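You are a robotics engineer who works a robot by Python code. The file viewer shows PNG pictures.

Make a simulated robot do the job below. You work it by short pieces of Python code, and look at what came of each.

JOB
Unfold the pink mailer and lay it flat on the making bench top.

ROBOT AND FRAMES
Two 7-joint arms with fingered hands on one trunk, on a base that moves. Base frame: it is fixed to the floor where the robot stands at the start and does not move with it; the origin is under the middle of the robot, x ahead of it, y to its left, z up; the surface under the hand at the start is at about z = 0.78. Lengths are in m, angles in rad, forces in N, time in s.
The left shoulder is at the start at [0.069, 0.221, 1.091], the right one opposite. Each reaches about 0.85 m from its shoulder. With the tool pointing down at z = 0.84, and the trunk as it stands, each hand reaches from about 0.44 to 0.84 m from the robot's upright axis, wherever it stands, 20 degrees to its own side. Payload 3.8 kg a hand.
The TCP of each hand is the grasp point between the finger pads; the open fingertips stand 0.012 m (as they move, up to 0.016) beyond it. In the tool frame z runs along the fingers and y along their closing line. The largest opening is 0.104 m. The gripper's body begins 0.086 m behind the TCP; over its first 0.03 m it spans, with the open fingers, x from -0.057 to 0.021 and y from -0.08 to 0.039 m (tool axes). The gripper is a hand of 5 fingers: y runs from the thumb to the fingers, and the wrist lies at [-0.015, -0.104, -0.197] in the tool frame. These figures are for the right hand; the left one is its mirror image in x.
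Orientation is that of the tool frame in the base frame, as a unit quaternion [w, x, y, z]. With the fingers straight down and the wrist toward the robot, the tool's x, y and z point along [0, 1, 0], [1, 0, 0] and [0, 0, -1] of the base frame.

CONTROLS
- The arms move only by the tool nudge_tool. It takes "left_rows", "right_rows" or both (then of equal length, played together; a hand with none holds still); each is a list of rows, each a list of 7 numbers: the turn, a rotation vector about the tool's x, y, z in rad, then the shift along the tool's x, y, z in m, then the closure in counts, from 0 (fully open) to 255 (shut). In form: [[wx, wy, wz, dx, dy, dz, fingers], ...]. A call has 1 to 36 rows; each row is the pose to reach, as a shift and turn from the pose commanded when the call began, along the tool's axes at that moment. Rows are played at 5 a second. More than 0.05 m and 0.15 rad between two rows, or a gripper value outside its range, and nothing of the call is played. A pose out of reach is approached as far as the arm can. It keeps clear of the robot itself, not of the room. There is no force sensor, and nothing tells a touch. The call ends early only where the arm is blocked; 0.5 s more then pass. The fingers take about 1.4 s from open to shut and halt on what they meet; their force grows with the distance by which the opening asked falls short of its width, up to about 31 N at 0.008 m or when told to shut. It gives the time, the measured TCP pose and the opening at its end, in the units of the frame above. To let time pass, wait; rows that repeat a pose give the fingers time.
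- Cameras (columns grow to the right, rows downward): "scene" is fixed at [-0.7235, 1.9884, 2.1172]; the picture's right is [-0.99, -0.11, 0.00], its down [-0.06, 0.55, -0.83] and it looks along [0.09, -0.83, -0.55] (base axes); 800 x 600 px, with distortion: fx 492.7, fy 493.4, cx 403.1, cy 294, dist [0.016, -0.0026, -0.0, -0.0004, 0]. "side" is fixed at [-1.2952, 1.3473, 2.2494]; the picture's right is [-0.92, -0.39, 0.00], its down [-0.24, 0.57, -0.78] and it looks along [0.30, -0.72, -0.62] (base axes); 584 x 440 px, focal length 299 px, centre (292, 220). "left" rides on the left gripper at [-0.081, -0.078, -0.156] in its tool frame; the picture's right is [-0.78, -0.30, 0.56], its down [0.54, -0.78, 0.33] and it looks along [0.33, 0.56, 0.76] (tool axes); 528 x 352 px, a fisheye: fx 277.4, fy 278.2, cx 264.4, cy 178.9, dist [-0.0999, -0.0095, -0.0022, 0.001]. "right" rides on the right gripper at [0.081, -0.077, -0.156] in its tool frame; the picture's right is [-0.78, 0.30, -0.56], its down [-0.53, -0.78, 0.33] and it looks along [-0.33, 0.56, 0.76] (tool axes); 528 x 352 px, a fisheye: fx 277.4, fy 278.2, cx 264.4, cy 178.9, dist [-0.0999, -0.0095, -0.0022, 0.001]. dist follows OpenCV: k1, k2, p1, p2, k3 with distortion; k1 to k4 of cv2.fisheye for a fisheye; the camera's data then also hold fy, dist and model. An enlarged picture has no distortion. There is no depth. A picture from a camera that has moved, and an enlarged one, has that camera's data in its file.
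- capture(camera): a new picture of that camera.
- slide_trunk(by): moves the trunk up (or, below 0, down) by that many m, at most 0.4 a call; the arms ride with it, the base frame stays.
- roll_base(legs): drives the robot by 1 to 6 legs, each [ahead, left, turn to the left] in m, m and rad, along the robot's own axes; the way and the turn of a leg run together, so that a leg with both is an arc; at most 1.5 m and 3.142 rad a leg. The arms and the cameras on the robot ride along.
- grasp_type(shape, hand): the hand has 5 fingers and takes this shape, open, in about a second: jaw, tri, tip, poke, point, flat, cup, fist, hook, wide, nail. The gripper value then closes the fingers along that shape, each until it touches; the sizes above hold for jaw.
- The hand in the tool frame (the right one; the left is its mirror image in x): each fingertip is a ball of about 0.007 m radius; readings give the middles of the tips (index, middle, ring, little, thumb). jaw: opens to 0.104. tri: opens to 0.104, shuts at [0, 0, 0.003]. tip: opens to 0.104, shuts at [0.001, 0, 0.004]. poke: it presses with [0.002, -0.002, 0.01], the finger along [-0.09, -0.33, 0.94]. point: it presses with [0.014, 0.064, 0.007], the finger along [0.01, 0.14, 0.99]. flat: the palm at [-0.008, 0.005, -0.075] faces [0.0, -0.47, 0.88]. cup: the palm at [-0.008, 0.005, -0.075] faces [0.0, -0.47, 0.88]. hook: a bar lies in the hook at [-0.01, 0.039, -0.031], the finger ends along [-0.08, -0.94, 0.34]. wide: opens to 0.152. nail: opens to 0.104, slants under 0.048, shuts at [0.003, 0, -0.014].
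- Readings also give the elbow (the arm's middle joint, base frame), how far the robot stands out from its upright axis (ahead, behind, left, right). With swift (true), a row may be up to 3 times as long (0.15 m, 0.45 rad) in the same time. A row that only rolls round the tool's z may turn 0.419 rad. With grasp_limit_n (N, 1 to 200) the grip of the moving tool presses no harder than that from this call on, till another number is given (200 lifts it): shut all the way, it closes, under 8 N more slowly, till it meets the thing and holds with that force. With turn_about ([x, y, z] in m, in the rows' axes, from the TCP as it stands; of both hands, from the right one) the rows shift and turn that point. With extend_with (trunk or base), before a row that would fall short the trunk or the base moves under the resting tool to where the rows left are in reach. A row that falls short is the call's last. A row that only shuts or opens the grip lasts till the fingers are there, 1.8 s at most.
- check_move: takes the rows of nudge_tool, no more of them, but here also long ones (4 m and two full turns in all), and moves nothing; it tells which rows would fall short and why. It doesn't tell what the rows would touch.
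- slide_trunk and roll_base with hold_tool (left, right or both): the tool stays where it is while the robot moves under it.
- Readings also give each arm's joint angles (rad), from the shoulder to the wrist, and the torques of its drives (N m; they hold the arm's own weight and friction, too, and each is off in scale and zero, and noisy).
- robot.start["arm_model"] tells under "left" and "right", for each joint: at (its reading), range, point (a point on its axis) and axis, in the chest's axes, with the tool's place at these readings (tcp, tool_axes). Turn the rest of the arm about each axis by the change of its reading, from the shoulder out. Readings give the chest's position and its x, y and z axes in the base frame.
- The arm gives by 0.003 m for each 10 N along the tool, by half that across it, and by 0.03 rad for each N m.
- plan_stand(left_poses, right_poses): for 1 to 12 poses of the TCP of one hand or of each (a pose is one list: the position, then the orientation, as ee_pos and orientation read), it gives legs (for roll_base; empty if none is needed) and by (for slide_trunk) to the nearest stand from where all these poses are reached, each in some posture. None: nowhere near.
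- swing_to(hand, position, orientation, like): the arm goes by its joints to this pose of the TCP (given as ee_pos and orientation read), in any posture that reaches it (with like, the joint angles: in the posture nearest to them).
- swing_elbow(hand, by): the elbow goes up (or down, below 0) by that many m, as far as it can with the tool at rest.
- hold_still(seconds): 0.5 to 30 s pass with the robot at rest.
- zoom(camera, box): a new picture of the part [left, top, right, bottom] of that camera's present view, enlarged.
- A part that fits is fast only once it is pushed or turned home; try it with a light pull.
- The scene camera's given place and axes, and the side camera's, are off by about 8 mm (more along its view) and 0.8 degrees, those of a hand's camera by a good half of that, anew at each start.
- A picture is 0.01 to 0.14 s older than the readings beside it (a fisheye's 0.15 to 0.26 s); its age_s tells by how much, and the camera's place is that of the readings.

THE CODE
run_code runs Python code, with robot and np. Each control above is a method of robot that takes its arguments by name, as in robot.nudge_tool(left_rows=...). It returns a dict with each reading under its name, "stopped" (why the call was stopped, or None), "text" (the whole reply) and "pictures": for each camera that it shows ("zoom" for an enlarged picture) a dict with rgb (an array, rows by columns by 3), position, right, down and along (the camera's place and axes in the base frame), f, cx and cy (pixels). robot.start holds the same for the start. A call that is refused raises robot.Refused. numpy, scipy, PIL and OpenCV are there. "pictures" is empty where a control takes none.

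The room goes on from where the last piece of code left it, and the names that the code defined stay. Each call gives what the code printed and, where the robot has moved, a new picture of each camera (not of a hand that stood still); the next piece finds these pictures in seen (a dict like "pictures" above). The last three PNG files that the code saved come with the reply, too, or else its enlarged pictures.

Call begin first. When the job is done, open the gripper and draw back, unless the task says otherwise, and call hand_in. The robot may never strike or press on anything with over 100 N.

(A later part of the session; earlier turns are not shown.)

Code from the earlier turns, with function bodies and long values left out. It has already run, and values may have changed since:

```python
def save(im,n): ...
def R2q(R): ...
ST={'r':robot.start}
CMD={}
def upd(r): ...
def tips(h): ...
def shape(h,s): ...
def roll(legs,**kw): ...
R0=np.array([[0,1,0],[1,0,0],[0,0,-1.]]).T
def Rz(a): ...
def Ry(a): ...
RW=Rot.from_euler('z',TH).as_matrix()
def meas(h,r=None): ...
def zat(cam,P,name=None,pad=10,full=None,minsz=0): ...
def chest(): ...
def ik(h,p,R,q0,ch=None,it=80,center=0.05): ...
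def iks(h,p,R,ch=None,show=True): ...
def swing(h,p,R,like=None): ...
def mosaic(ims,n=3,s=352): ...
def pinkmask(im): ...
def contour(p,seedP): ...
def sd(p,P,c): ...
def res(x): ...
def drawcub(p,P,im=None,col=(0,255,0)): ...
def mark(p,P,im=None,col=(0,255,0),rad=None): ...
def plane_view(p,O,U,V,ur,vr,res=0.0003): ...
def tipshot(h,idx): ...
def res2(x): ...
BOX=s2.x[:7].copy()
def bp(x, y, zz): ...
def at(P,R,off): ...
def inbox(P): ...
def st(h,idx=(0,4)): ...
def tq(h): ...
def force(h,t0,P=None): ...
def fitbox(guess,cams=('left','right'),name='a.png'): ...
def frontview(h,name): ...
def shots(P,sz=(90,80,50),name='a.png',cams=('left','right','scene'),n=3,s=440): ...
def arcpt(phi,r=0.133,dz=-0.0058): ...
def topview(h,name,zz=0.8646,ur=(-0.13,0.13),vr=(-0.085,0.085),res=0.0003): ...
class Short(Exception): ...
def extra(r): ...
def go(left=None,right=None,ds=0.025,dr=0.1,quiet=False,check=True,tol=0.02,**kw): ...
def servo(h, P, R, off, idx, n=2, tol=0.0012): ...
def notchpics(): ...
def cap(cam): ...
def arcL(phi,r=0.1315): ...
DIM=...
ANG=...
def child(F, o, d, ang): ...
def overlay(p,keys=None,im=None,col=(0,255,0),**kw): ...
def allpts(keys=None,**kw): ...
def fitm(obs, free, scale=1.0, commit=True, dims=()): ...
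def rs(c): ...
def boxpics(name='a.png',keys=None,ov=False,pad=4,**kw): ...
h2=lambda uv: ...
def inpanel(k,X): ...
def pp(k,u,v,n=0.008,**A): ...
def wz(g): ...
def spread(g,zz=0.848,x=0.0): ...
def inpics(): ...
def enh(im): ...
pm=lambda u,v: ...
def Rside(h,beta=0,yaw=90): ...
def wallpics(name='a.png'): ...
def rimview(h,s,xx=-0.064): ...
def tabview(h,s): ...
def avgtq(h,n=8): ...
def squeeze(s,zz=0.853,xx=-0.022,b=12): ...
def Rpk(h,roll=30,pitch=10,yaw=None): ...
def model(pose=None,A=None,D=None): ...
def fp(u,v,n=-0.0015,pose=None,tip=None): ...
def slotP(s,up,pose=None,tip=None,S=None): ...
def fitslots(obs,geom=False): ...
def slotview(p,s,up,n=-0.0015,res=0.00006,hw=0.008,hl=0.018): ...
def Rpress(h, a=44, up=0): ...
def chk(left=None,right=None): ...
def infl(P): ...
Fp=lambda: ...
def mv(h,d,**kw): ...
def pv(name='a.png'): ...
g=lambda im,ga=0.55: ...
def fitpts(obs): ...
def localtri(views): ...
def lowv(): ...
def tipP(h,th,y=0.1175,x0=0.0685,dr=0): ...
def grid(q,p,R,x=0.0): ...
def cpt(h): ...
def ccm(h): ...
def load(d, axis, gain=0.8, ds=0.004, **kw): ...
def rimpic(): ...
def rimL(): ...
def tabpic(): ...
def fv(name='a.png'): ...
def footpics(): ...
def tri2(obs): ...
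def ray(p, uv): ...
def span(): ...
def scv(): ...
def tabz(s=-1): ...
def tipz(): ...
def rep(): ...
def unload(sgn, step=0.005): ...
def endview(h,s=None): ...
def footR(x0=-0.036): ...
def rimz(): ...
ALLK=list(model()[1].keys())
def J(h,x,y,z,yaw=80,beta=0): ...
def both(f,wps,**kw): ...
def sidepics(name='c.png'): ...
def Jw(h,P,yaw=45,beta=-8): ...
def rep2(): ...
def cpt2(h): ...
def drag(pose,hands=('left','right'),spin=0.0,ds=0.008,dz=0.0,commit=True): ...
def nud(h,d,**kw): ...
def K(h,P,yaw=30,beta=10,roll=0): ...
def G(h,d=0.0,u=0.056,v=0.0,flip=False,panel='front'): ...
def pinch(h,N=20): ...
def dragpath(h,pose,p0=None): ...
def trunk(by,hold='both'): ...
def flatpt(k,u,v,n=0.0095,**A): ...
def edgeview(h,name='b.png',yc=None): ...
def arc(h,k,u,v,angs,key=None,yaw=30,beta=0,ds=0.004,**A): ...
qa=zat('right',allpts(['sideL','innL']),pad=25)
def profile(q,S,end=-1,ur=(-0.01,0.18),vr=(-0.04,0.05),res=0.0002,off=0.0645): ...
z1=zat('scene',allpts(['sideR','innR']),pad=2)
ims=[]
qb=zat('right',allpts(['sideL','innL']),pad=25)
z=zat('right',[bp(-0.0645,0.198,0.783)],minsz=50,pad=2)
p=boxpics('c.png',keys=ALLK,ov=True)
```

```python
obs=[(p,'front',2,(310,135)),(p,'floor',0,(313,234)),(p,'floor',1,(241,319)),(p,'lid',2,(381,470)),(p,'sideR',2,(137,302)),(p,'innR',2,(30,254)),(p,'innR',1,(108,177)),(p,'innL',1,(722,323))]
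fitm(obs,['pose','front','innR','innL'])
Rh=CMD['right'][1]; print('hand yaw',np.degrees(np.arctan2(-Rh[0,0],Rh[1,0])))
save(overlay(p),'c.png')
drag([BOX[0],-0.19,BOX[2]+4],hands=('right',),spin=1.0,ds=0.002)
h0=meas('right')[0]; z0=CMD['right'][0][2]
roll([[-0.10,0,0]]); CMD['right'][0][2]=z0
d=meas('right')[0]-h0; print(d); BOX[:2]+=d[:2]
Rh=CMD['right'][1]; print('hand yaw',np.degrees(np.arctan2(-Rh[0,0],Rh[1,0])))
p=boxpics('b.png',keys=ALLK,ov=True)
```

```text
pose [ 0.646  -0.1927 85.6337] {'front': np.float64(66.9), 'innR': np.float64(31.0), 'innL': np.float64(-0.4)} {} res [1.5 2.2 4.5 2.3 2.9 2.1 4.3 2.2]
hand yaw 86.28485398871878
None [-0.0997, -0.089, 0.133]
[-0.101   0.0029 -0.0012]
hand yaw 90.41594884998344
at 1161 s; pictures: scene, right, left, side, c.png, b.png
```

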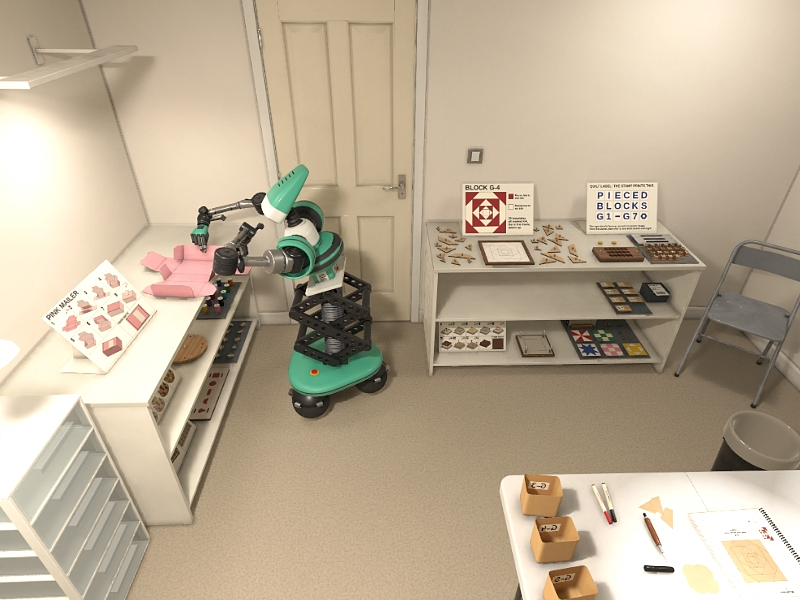

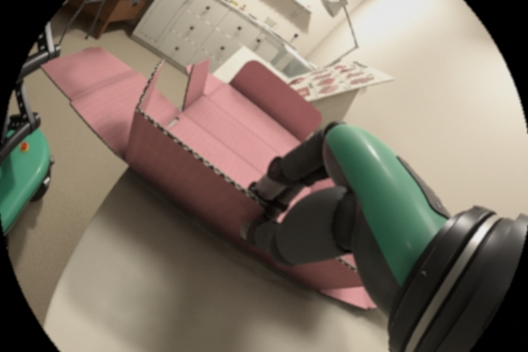

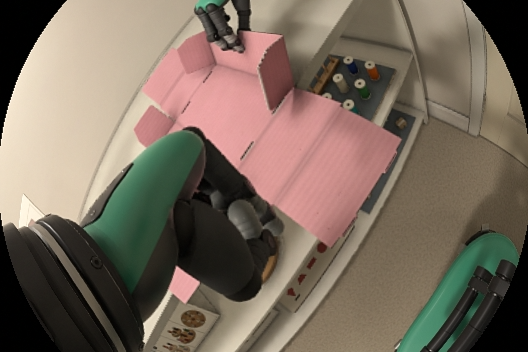

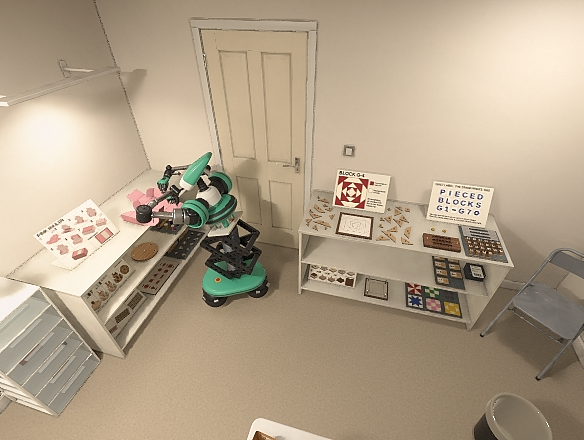

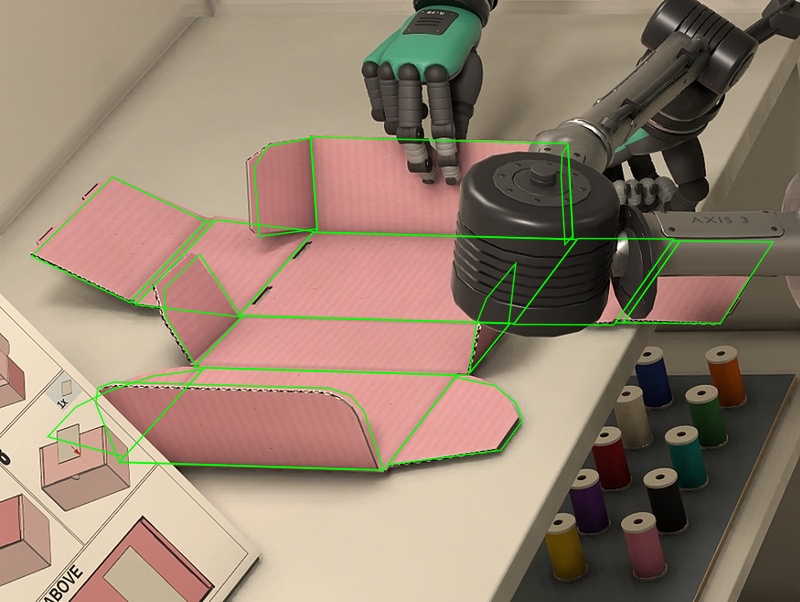

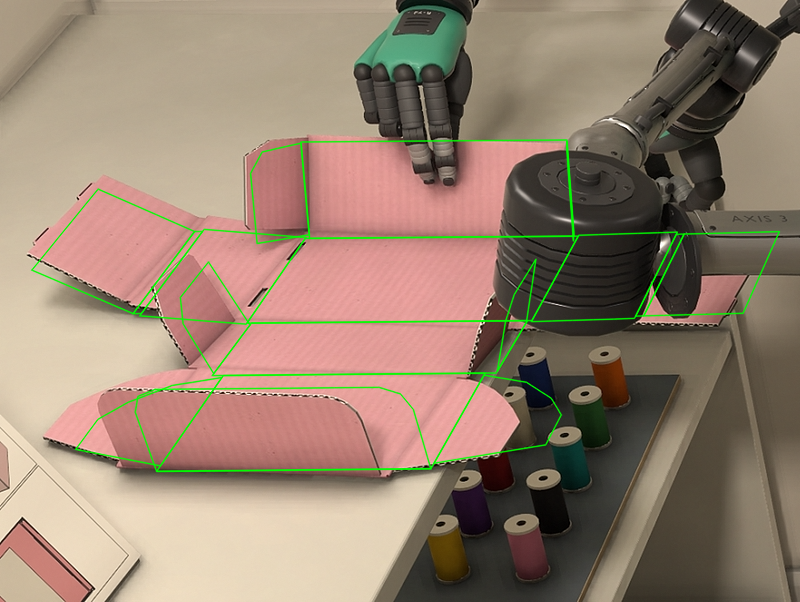

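```python
obs=[(p,'front',2,(307,136)),(p,'floor',0,(308,235)),(p,'floor',1,(233,323)),(p,'lid',2,(380,475)),(p,'lid',1,(118,466)),(p,'sideR',2,(133,305)),(p,'innR',2,(27,255)),(p,'back',2,(471,377))]
fitm(obs,['pose'])
drag([BOX[0]-0.012,BOX[1],BOX[2]+3.5],hands=('right',),spin=1.0,ds=0.003)
go(left=[K('left',[0.40,-0.06,0.90],30,0),K('left',[0.45,-0.075,0.875],30,0)],ds=0.015)
q=zat('left',allpts(['ebL','back','sideL']),pad=10); save(overlay(q,['ebL','back','sideL','floor','dustL']),'a.png')
p=boxpics('b.png',keys=ALLK,ov=True)
```

```text
pose [ 0.5518 -0.1855 84.5915] {} {} res [1.3 1.9 6.1 2.8 1.  1.4 1.6 6.7]
left p [ 0.4471 -0.0708  0.8799] err [ 1.5  1.2 -0.1] [ 0.2  0.1 -0.1] w 0.0
at 1166 s; pictures: scene, right, left, side, a.png, b.png
```

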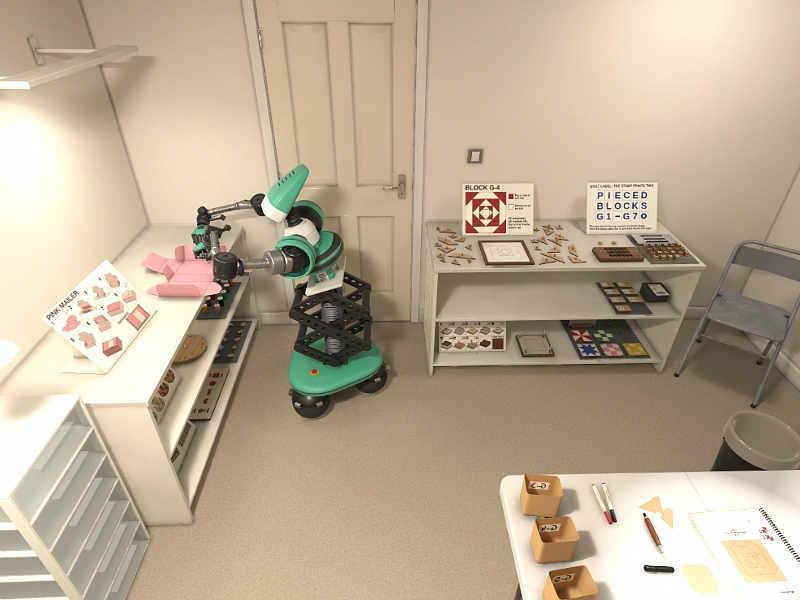

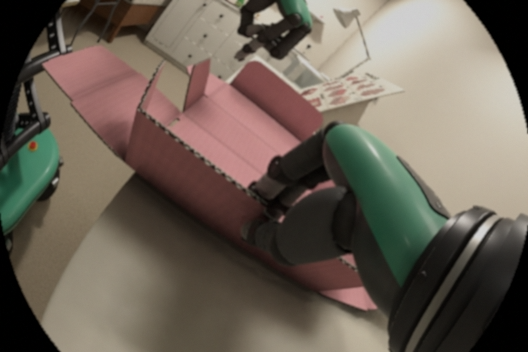

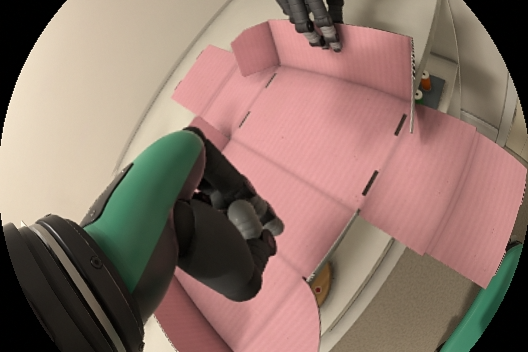

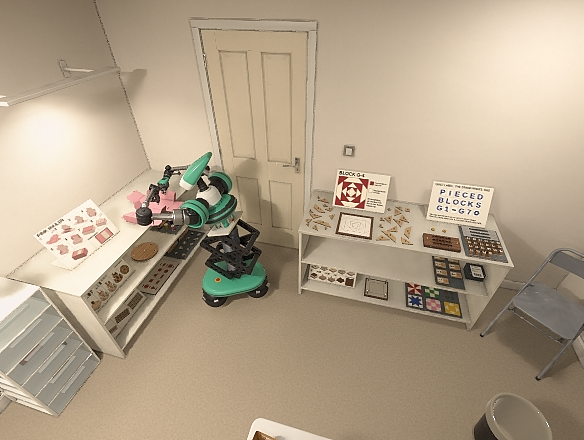

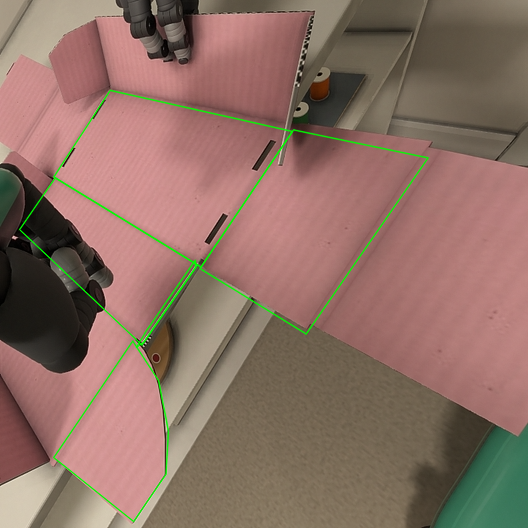

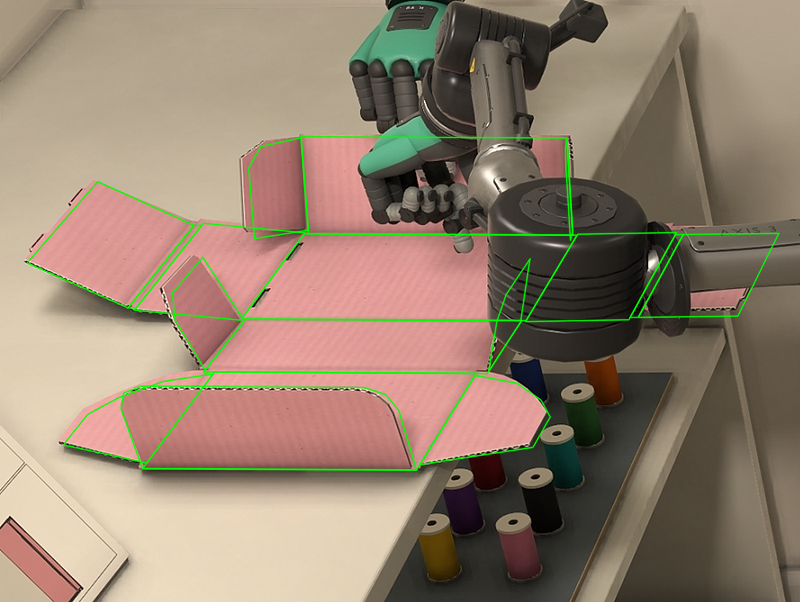

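```python
P=flatpt('ebL',0.046,-0.038,ebL=85); print(P)
go(left=[K('left',P+[0.004,0,0.03],30,0),K('left',P+[0.002,0,0],30,0)],ds=0.01)
arc('left','ebL',0.046,-0.038,[70,55,40,25,10,0,-10,-19],ds=0.006); upd(robot.hold_still(seconds=2))
qa=zat('left',allpts(['ebL'],A={'ebL':0}),pad=25)
arc('left','ebL',0.046,-0.038,[-8,5,20],ds=0.006)
go(left=[K('left',[0.40,-0.03,0.87],30,0)],ds=0.015,quiet=True)
ANG['ebL']=0
qb=zat('left',allpts(['ebL']),pad=25); qc=zat('right',allpts(['ebL','sideL','innL']),pad=10)
save(mosaic([qa['rgb'],overlay(qb,['ebL','back','sideL']),overlay(qc,['ebL','back','sideL','innL'])],3,528),'a.png')
p=boxpics('b.png',keys=ALLK,ov=True)
```

```text
[ 0.4398 -0.0771  0.8279]
left p [ 0.4368 -0.0727  0.8337] err [-0.7  1.4  0.8] [ 0.1 -0.1 -0. ] w 0.0
at 1178 s; pictures: scene, left, side, a.png, b.png
```

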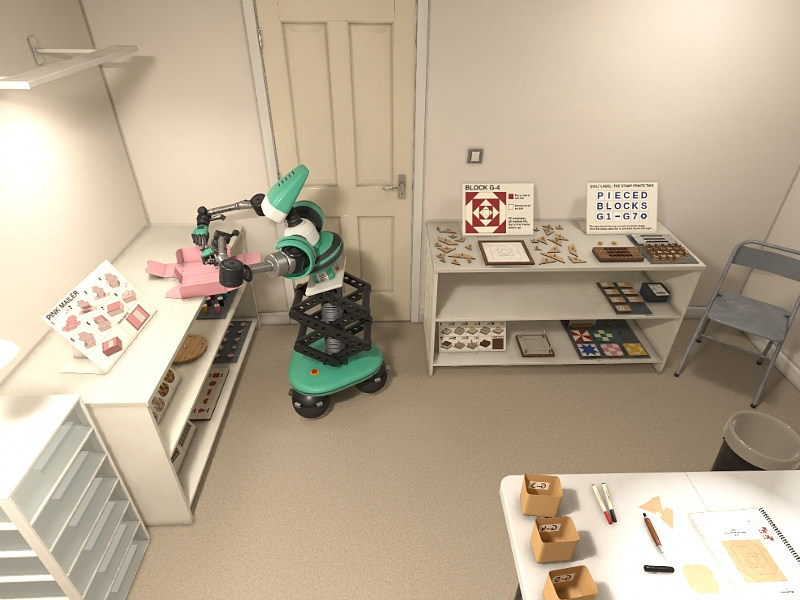

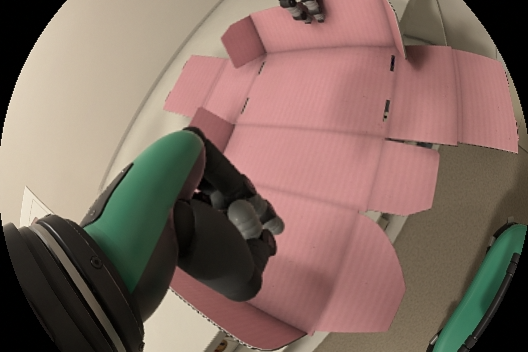

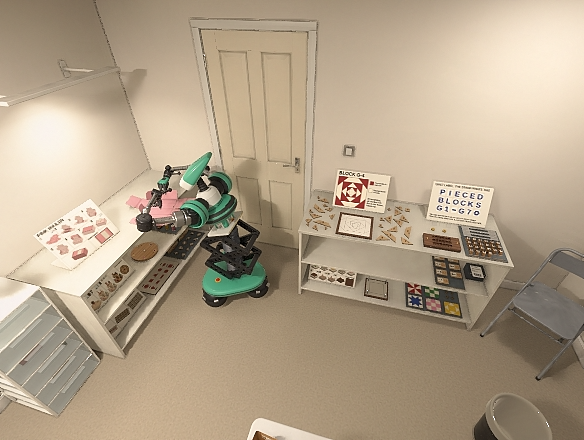

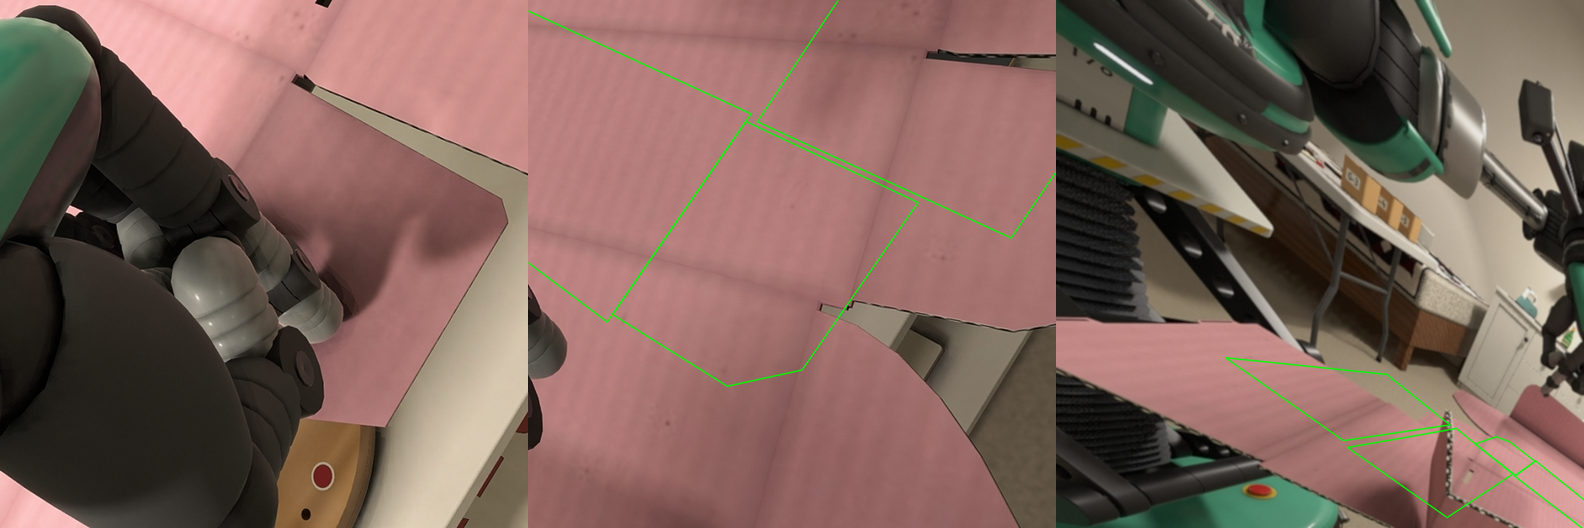

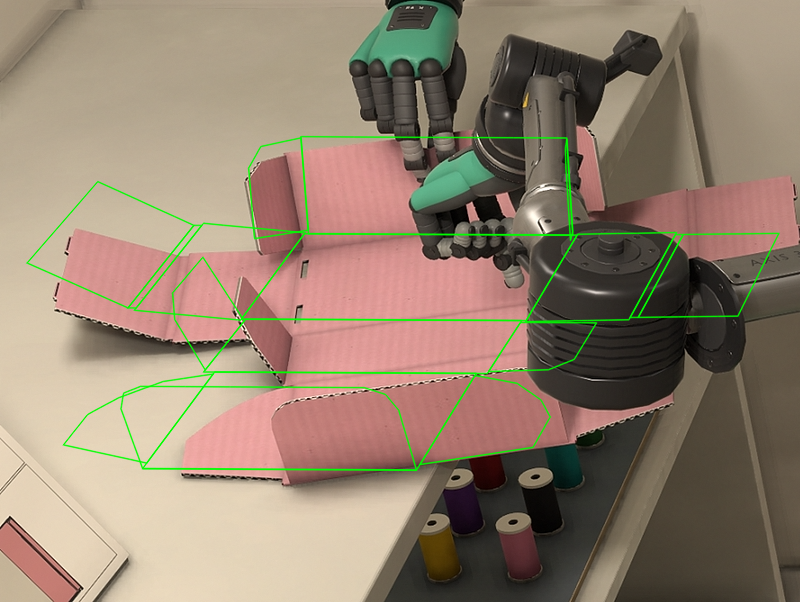

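```python
obs=[(p,'front',2,(288,153)),(p,'floor',0,(303,251)),(p,'floor',1,(290,333)),(p,'lid',2,(569,443)),(p,'lid',1,(285,485)),(p,'sideR',2,(174,342)),(p,'innR',2,(55,307)),(p,'innR',1,(76,229)),(p,'innL',2,(793,177)),(p,'sideL',2,(686,189))]
fitm(obs,['pose','front','sideL','innL','innR'])
save(overlay(p),'b.png'); print(ST['r']['right_fingertips'], tips('right'))
Rf,o=model()[0]['front']; print((tips('right')-o)@Rf)
shots([CMD['right'][0]],sz=(120,120,40))
```

```text
pose [  0.5158  -0.1887 104.4599] {'front': np.float64(63.6), 'sideL': np.float64(8.2), 'innL': np.float64(-8.9), 'innR': np.float64(30.3)} {} res [1.  1.7 2.9 5.8 6.8 0.5 3.2 2.2 0.4 1.6]
[[0.0092, 0.0026, 0.0023], [-0.0099, 0.0071, 0.0038], [-0.0244, -0.0041, -0.0646], [-0.0371, -0.0061, -0.0715], [-0.0022, -0.0066, 0.0036]] [[ 0.5278 -0.2776  0.8311]
 [ 0.5466 -0.2715  0.8316]
 [ 0.5641 -0.3103  0.8883]
 [ 0.5771 -0.3141  0.8935]
 [ 0.5398 -0.2845  0.8259]]
[[ 0.0545 -0.0106  0.0025]
 [ 0.0544  0.0091  0.0038]
 [ 0.1238  0.0164 -0.0085]
 [ 0.1317  0.0281 -0.0124]
 [ 0.0541 -0.0007 -0.0085]]
at 1178 s; pictures: b.png, a.png
```

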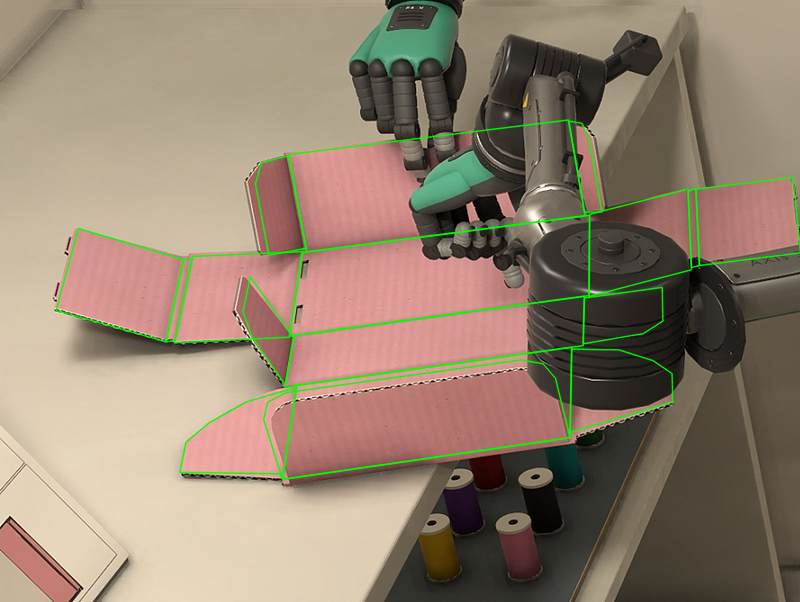

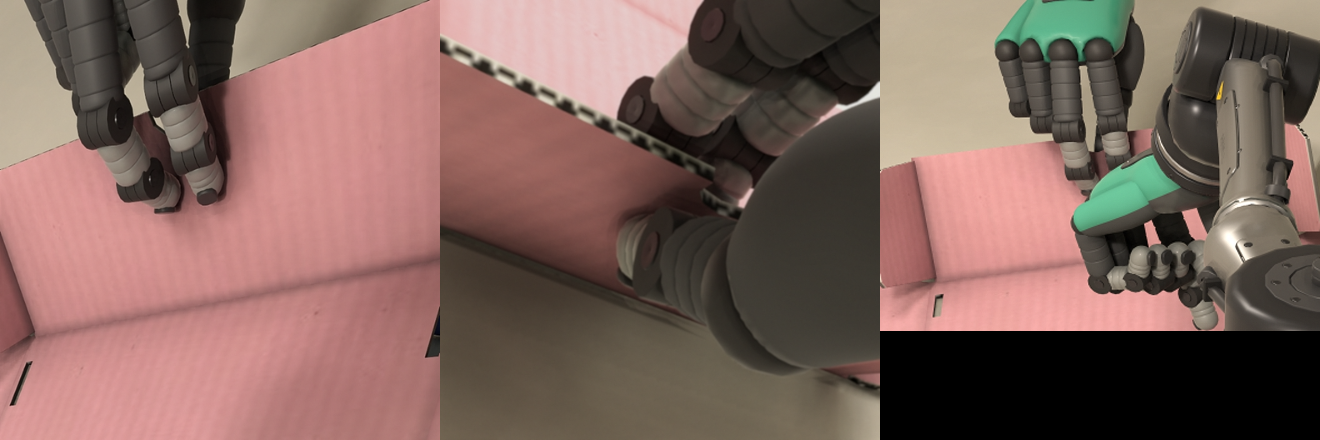

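```python
P=flatpt('sideL',0.066,0.0,sideL=22); print(P)
go(left=[K('left',[0.37,-0.12,0.87],40,0),K('left',P+[0,0,0.02],40,0)],ds=0.015)
arc('left','sideL',0.066,0.0,[12,4,-2,-8],yaw=40); upd(robot.hold_still(seconds=2))
qa=zat('right',allpts(['sideL','innL']),pad=20)
arc('left','sideL',0.066,0.0,[0,10,22],yaw=40,ds=0.006)
go(left=[K('left',[0.36,-0.10,0.89],40,0)],ds=0.015,quiet=True)
qb=zat('right',allpts(['sideL','innL']),pad=20)
save(np.vstack([g(profile(qa,'L',vr=(-0.04,0.03)),0.7),g(profile(qb,'L',vr=(-0.04,0.03)),0.7)]),'a.png')
p=boxpics('b.png',keys=ALLK,ov=True)
```

```text
[ 0.3511 -0.2312  0.8147]
left p [ 0.3476 -0.2276  0.8403] err [ 0.4 -0.1  0.6] [0.4 0.  0.1] w 0.0
at 1193 s; pictures: scene, left, side, a.png, b.png
```

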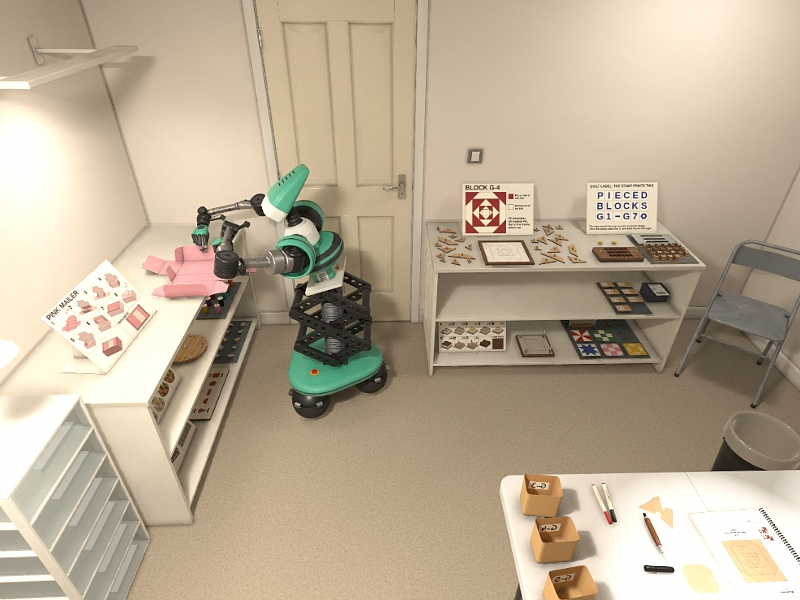

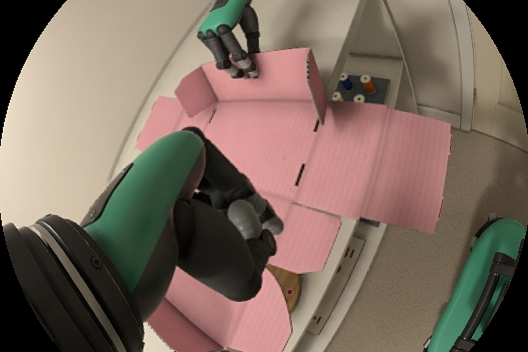

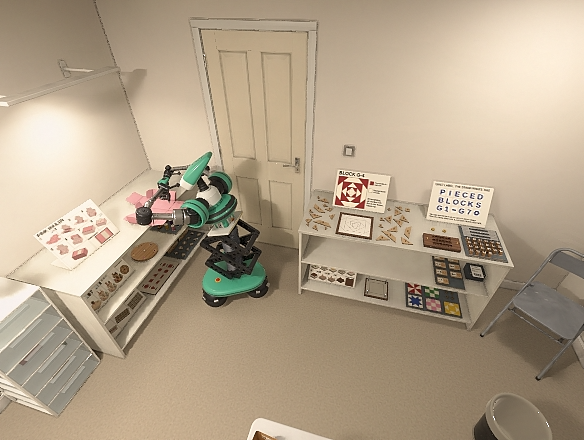

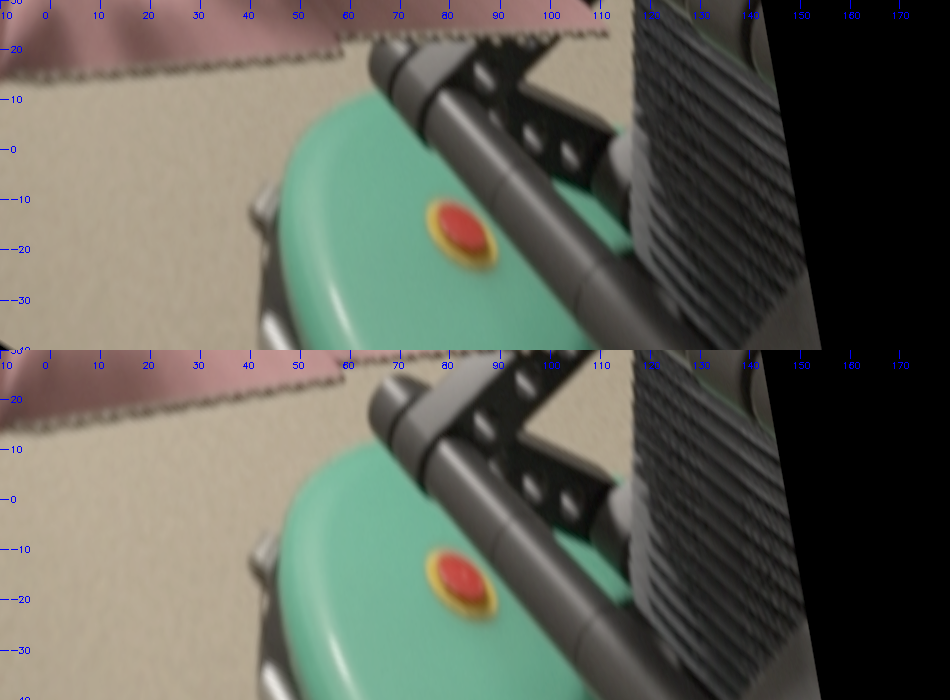

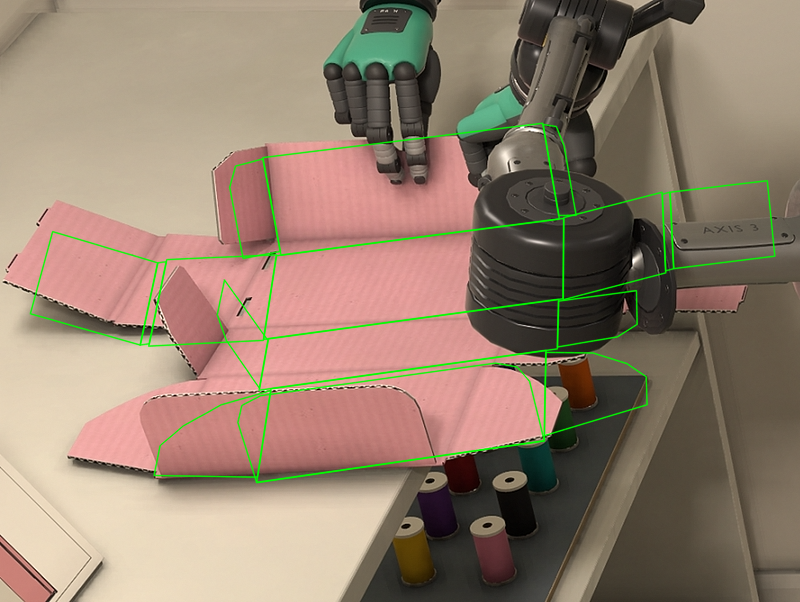

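```python
obs=[(p,'front',2,(267,143)),(p,'floor',0,(273,240)),(p,'floor',1,(224,326)),(p,'lid',2,(436,464)),(p,'lid',1,(160,480)),(p,'sideR',2,(115,325)),(p,'innR',2,(4,281)),(p,'innR',1,(53,200)),(p,'innL',1,(738,312))]
fitm(obs,['pose','front','innL','innR'])
save(overlay(p),'b.png')
qc=zat('left',allpts(['sideL','innL','ebL']),pad=10)
save(np.vstack([g(profile(qa,'L',vr=(-0.03,0.03)),0.7),g(profile(qb,'L',vr=(-0.03,0.03)),0.7)]),'a.png'); save(overlay(qc,['sideL','innL','ebL','dustL','floor']),'c.png')
```

```text
pose [ 0.5351 -0.1872 93.7013] {'front': np.float64(63.6), 'innL': np.float64(-22.9), 'innR': np.float64(30.8)} {} res [1.5 2.4 2.5 3.7 4.2 0.7 1.3 5.1 6.6]
at 1193 s; pictures: b.png, a.png, c.png
```

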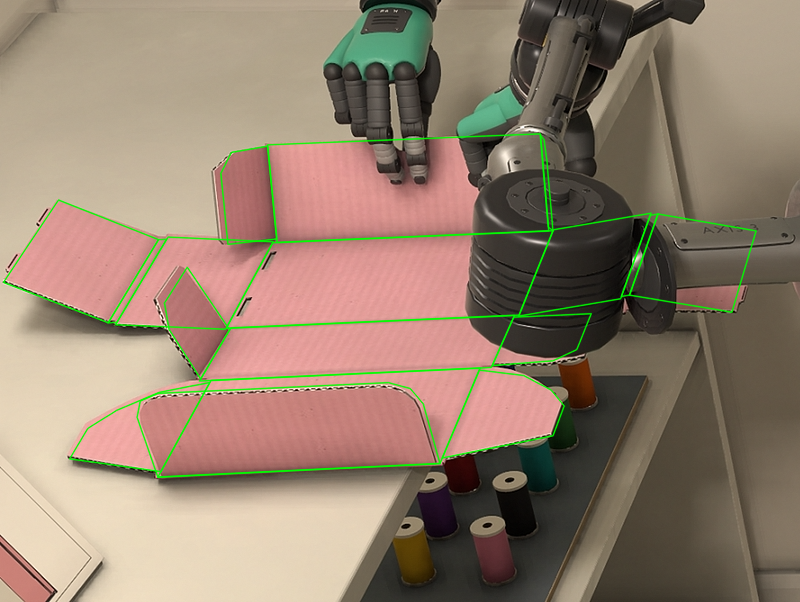

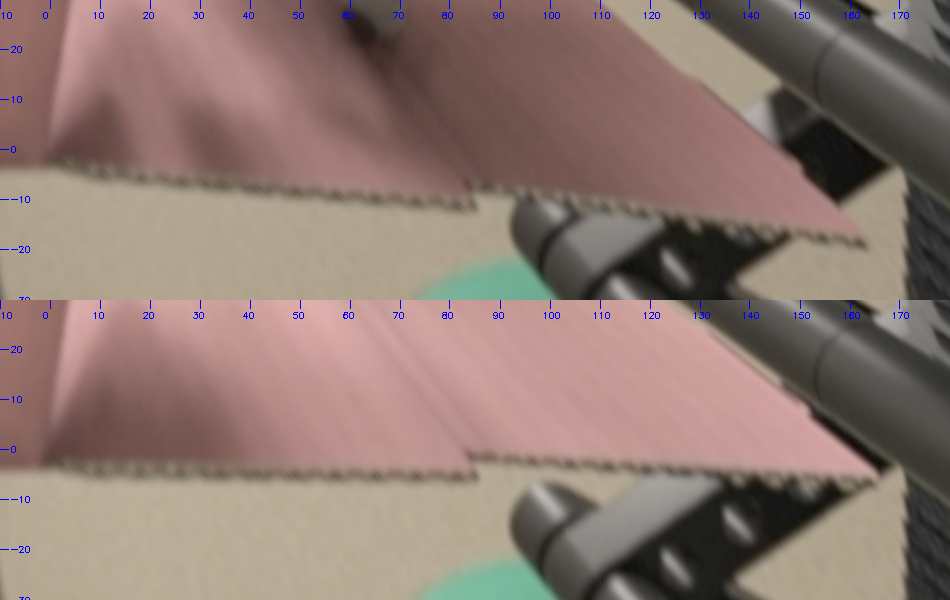

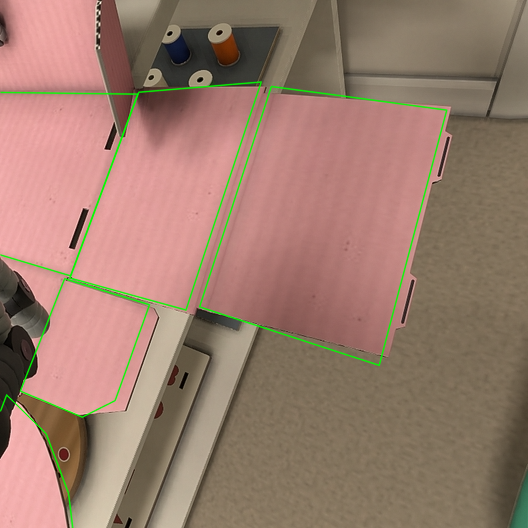

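```python
ANG.update(sideL=0,rimL=0,innL=0,ebL=0); DIM['Le']=0.065
go(left=[K('left',[0.38,-0.02,0.95],40,0)],ds=0.02,quiet=True)
h0=meas('right')[0]; z0=CMD['right'][0][2]
roll([[0.115,0,0]]); CMD['right'][0][2]=z0
d=meas('right')[0]-h0; print(d); BOX[:2]+=d[:2]
p=boxpics('b.png',keys=ALLK,ov=True)
def Gp(h,pose,**k):
    b=np.array(BOX[:3]); BOX[:3]=pose; w=G(h,**k); BOX[:3]=b; return w
seq=[Gp('left',[x,-0.19,a],flip=True,u=0.054) for x,a in ((0.65,93),(0.655,120),(0.66,150),(0.67,180),(0.66,210),(0.65,240),(0.641,270))]
print([w[0].round(3) for w in seq])
r=robot.plan_stand(left_poses=[[float(x) for x in RW@w[0]]+R2q(RW@w[1]) for w in seq]); print(r['text'][:300])
```

```text
None [0.0101, -0.0756, 0.138]
[ 0.1117 -0.0002 -0.0001]
[array([ 0.655, -0.282,  0.832]), array([ 0.701, -0.27 ,  0.832]), array([ 0.74 , -0.236,  0.832]), array([ 0.762, -0.19 ,  0.832]), array([ 0.74 , -0.144,  0.832]), array([ 0.696, -0.11 ,  0.832]), array([ 0.641, -0.098,  0.832])]
legs: [[0.15, -0.15, 0.0], [0.0, 0.0, -0.262]]
by: 0.0
at 1197 s; pictures: scene, right, left, side, b.png
```

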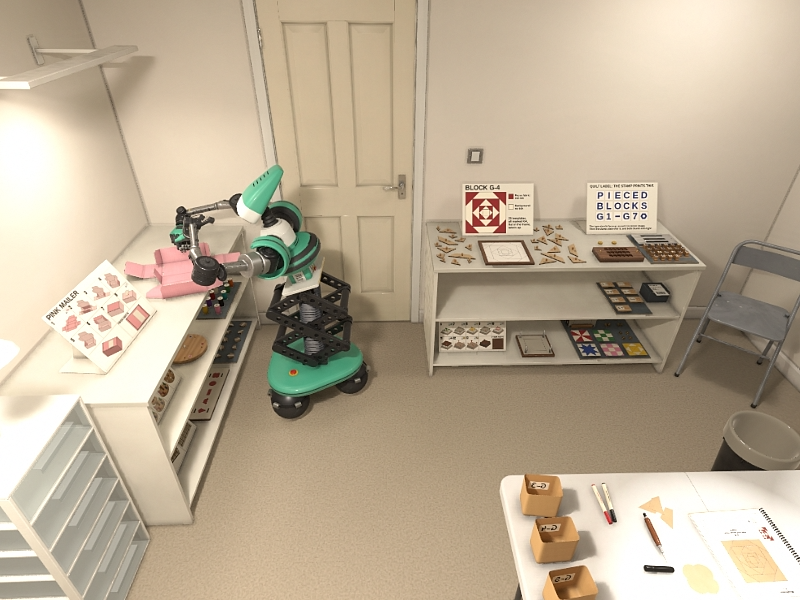

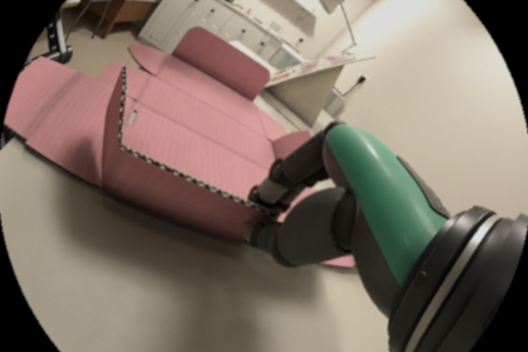

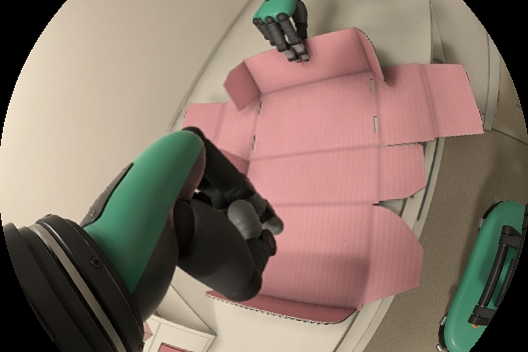

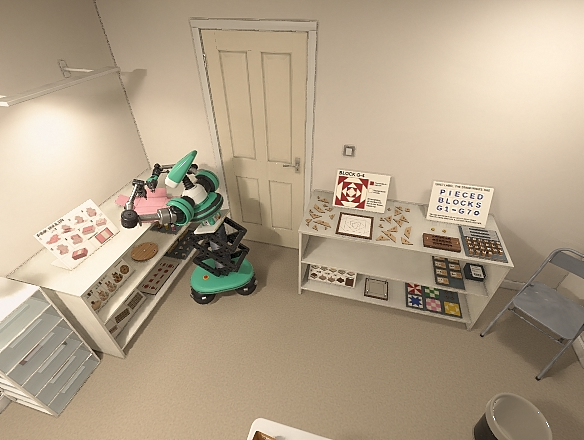

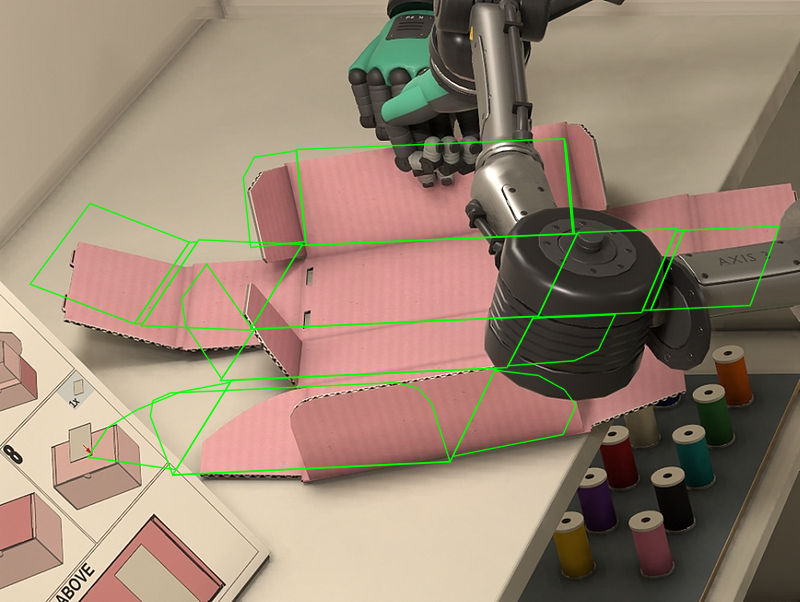

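```python
obs=[(p,'front',2,(289,163)),(p,'front',1,(565,123)),(p,'floor',0,(305,258)),(p,'floor',1,(302,338)),(p,'lid',2,(582,431)),(p,'lid',1,(305,480)),(p,'sideR',2,(186,350)),(p,'innR',2,(65,319)),(p,'innR',1,(79,241)),(p,'innL',2,(790,184))]
fitm(obs,['pose','front','innR'])
ql=zat('left',allpts(['lid','tuck','ebL']),pad=10)
save(overlay(p),'b.png'); save(overlay(ql),'a.png')
seq=[Gp('right',[x,-0.19,a],flip=True,u=0.054) for x,a in ((0.67,180),(0.66,210),(0.65,240),(0.641,270),(0.641,285))]
r=robot.plan_stand(right_poses=[[float(x) for x in RW@w[0]]+R2q(RW@w[1]) for w in seq]); print(r['text'][:300])
seq=[Gp('left',[x,-0.19,a],u=0.05,panel='tuck') for x,a in ((0.61,108),(0.63,130),(0.66,155),(0.68,180))]
print([w[0].round(3) for w in seq], seq[0][1])
chk(left=seq)
```

```text
pose [  0.6236  -0.1939 108.1613] {'front': np.float64(60.8), 'innR': np.float64(31.2)} {} res [0.8 0.8 1.6 4.3 5.6 4.4 2.1 1.1 2.1 2.4]
legs: [[0.15, 0.075, 0.0]]
by: -0.1
[array([0.522, 0.081, 0.838]), array([0.447, 0.028, 0.838]), array([ 0.402, -0.07 ,  0.838]), array([ 0.395, -0.19 ,  0.838])] [[ 0.9511  0.3087  0.0135]
 [ 0.309  -0.9502 -0.0415]
 [ 0.      0.0436 -0.999 ]]
every row is in reach
at 1197 s; pictures: scene, side, b.png, a.png
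```

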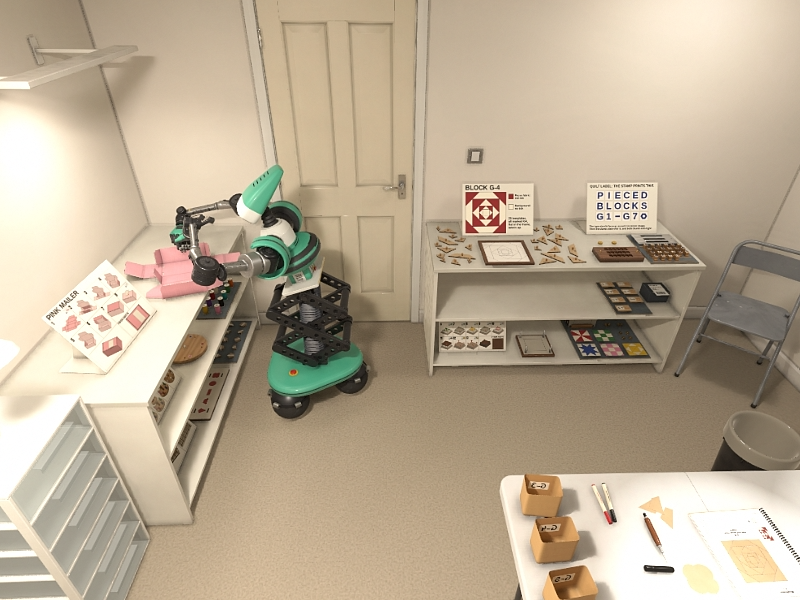

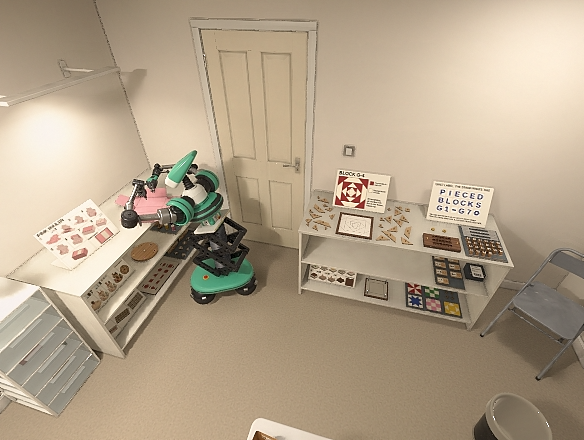

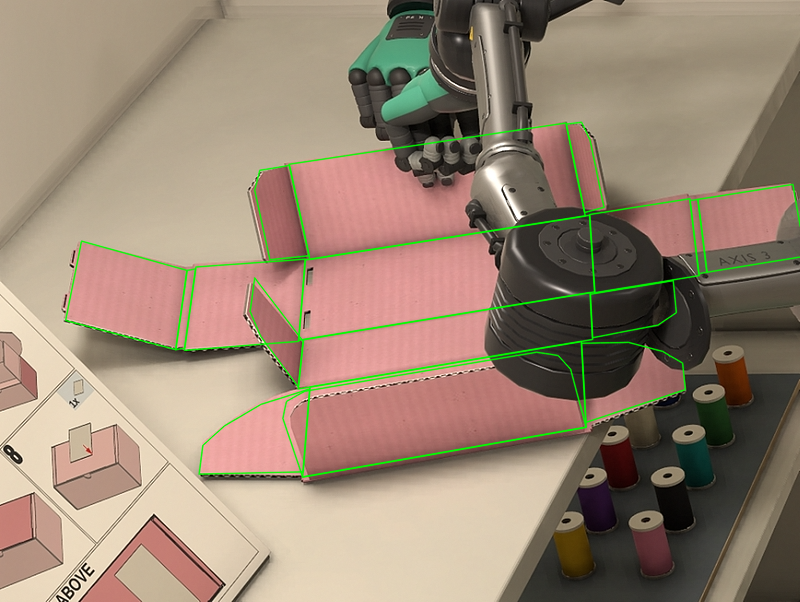

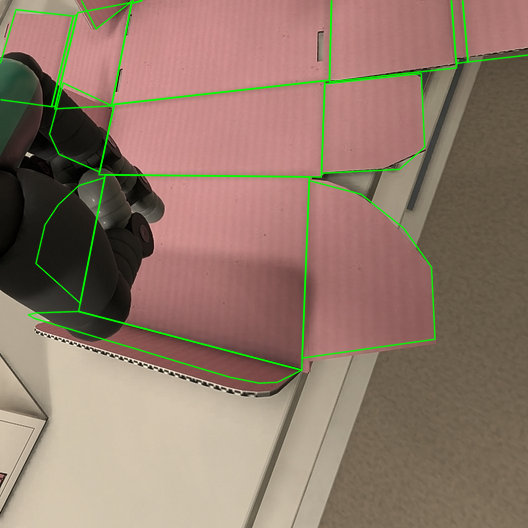

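```python
def release(h,d=0.07,c=150):
    go(**{h:[(None,None,c)]},quiet=True,check=False)
    go(**{h:[(CMD[h][0]-d*CMD[h][1][:,2],None)]},quiet=True,ds=0.015)
release('right')
go(right=[([0.56,-0.36,0.96],Rz(50)@Ry(-10)@R0,0)],ds=0.025)
shape('right','jaw'); shape('right','poke')
ANG['tuck']=78
go(left=[(CMD['left'][0]+[0,0.05,0.0],None)],quiet=True)
shape('left','jaw'); shape('left','tri')
go(left=[G('left',0.075,0.05,panel='tuck')+(120,)],ds=0.02)
p=boxpics('b.png',keys=ALLK,ov=True)
ql=zat('left',allpts(['lid','tuck']),pad=10); save(overlay(ql),'a.png')
```

```text
right p [ 0.5606 -0.3623  0.9589] err [ 0.6 -2.3 -1.1] [ 0.1 -0.1 -0. ] w 0.0979
left p [0.5274 0.0984 0.9122] err [-0.2 -0.1  1.5] [-0.3  0.  -0.2] w 0.0576
at 1211 s; pictures: scene, right, left, side, b.png, a.png
```

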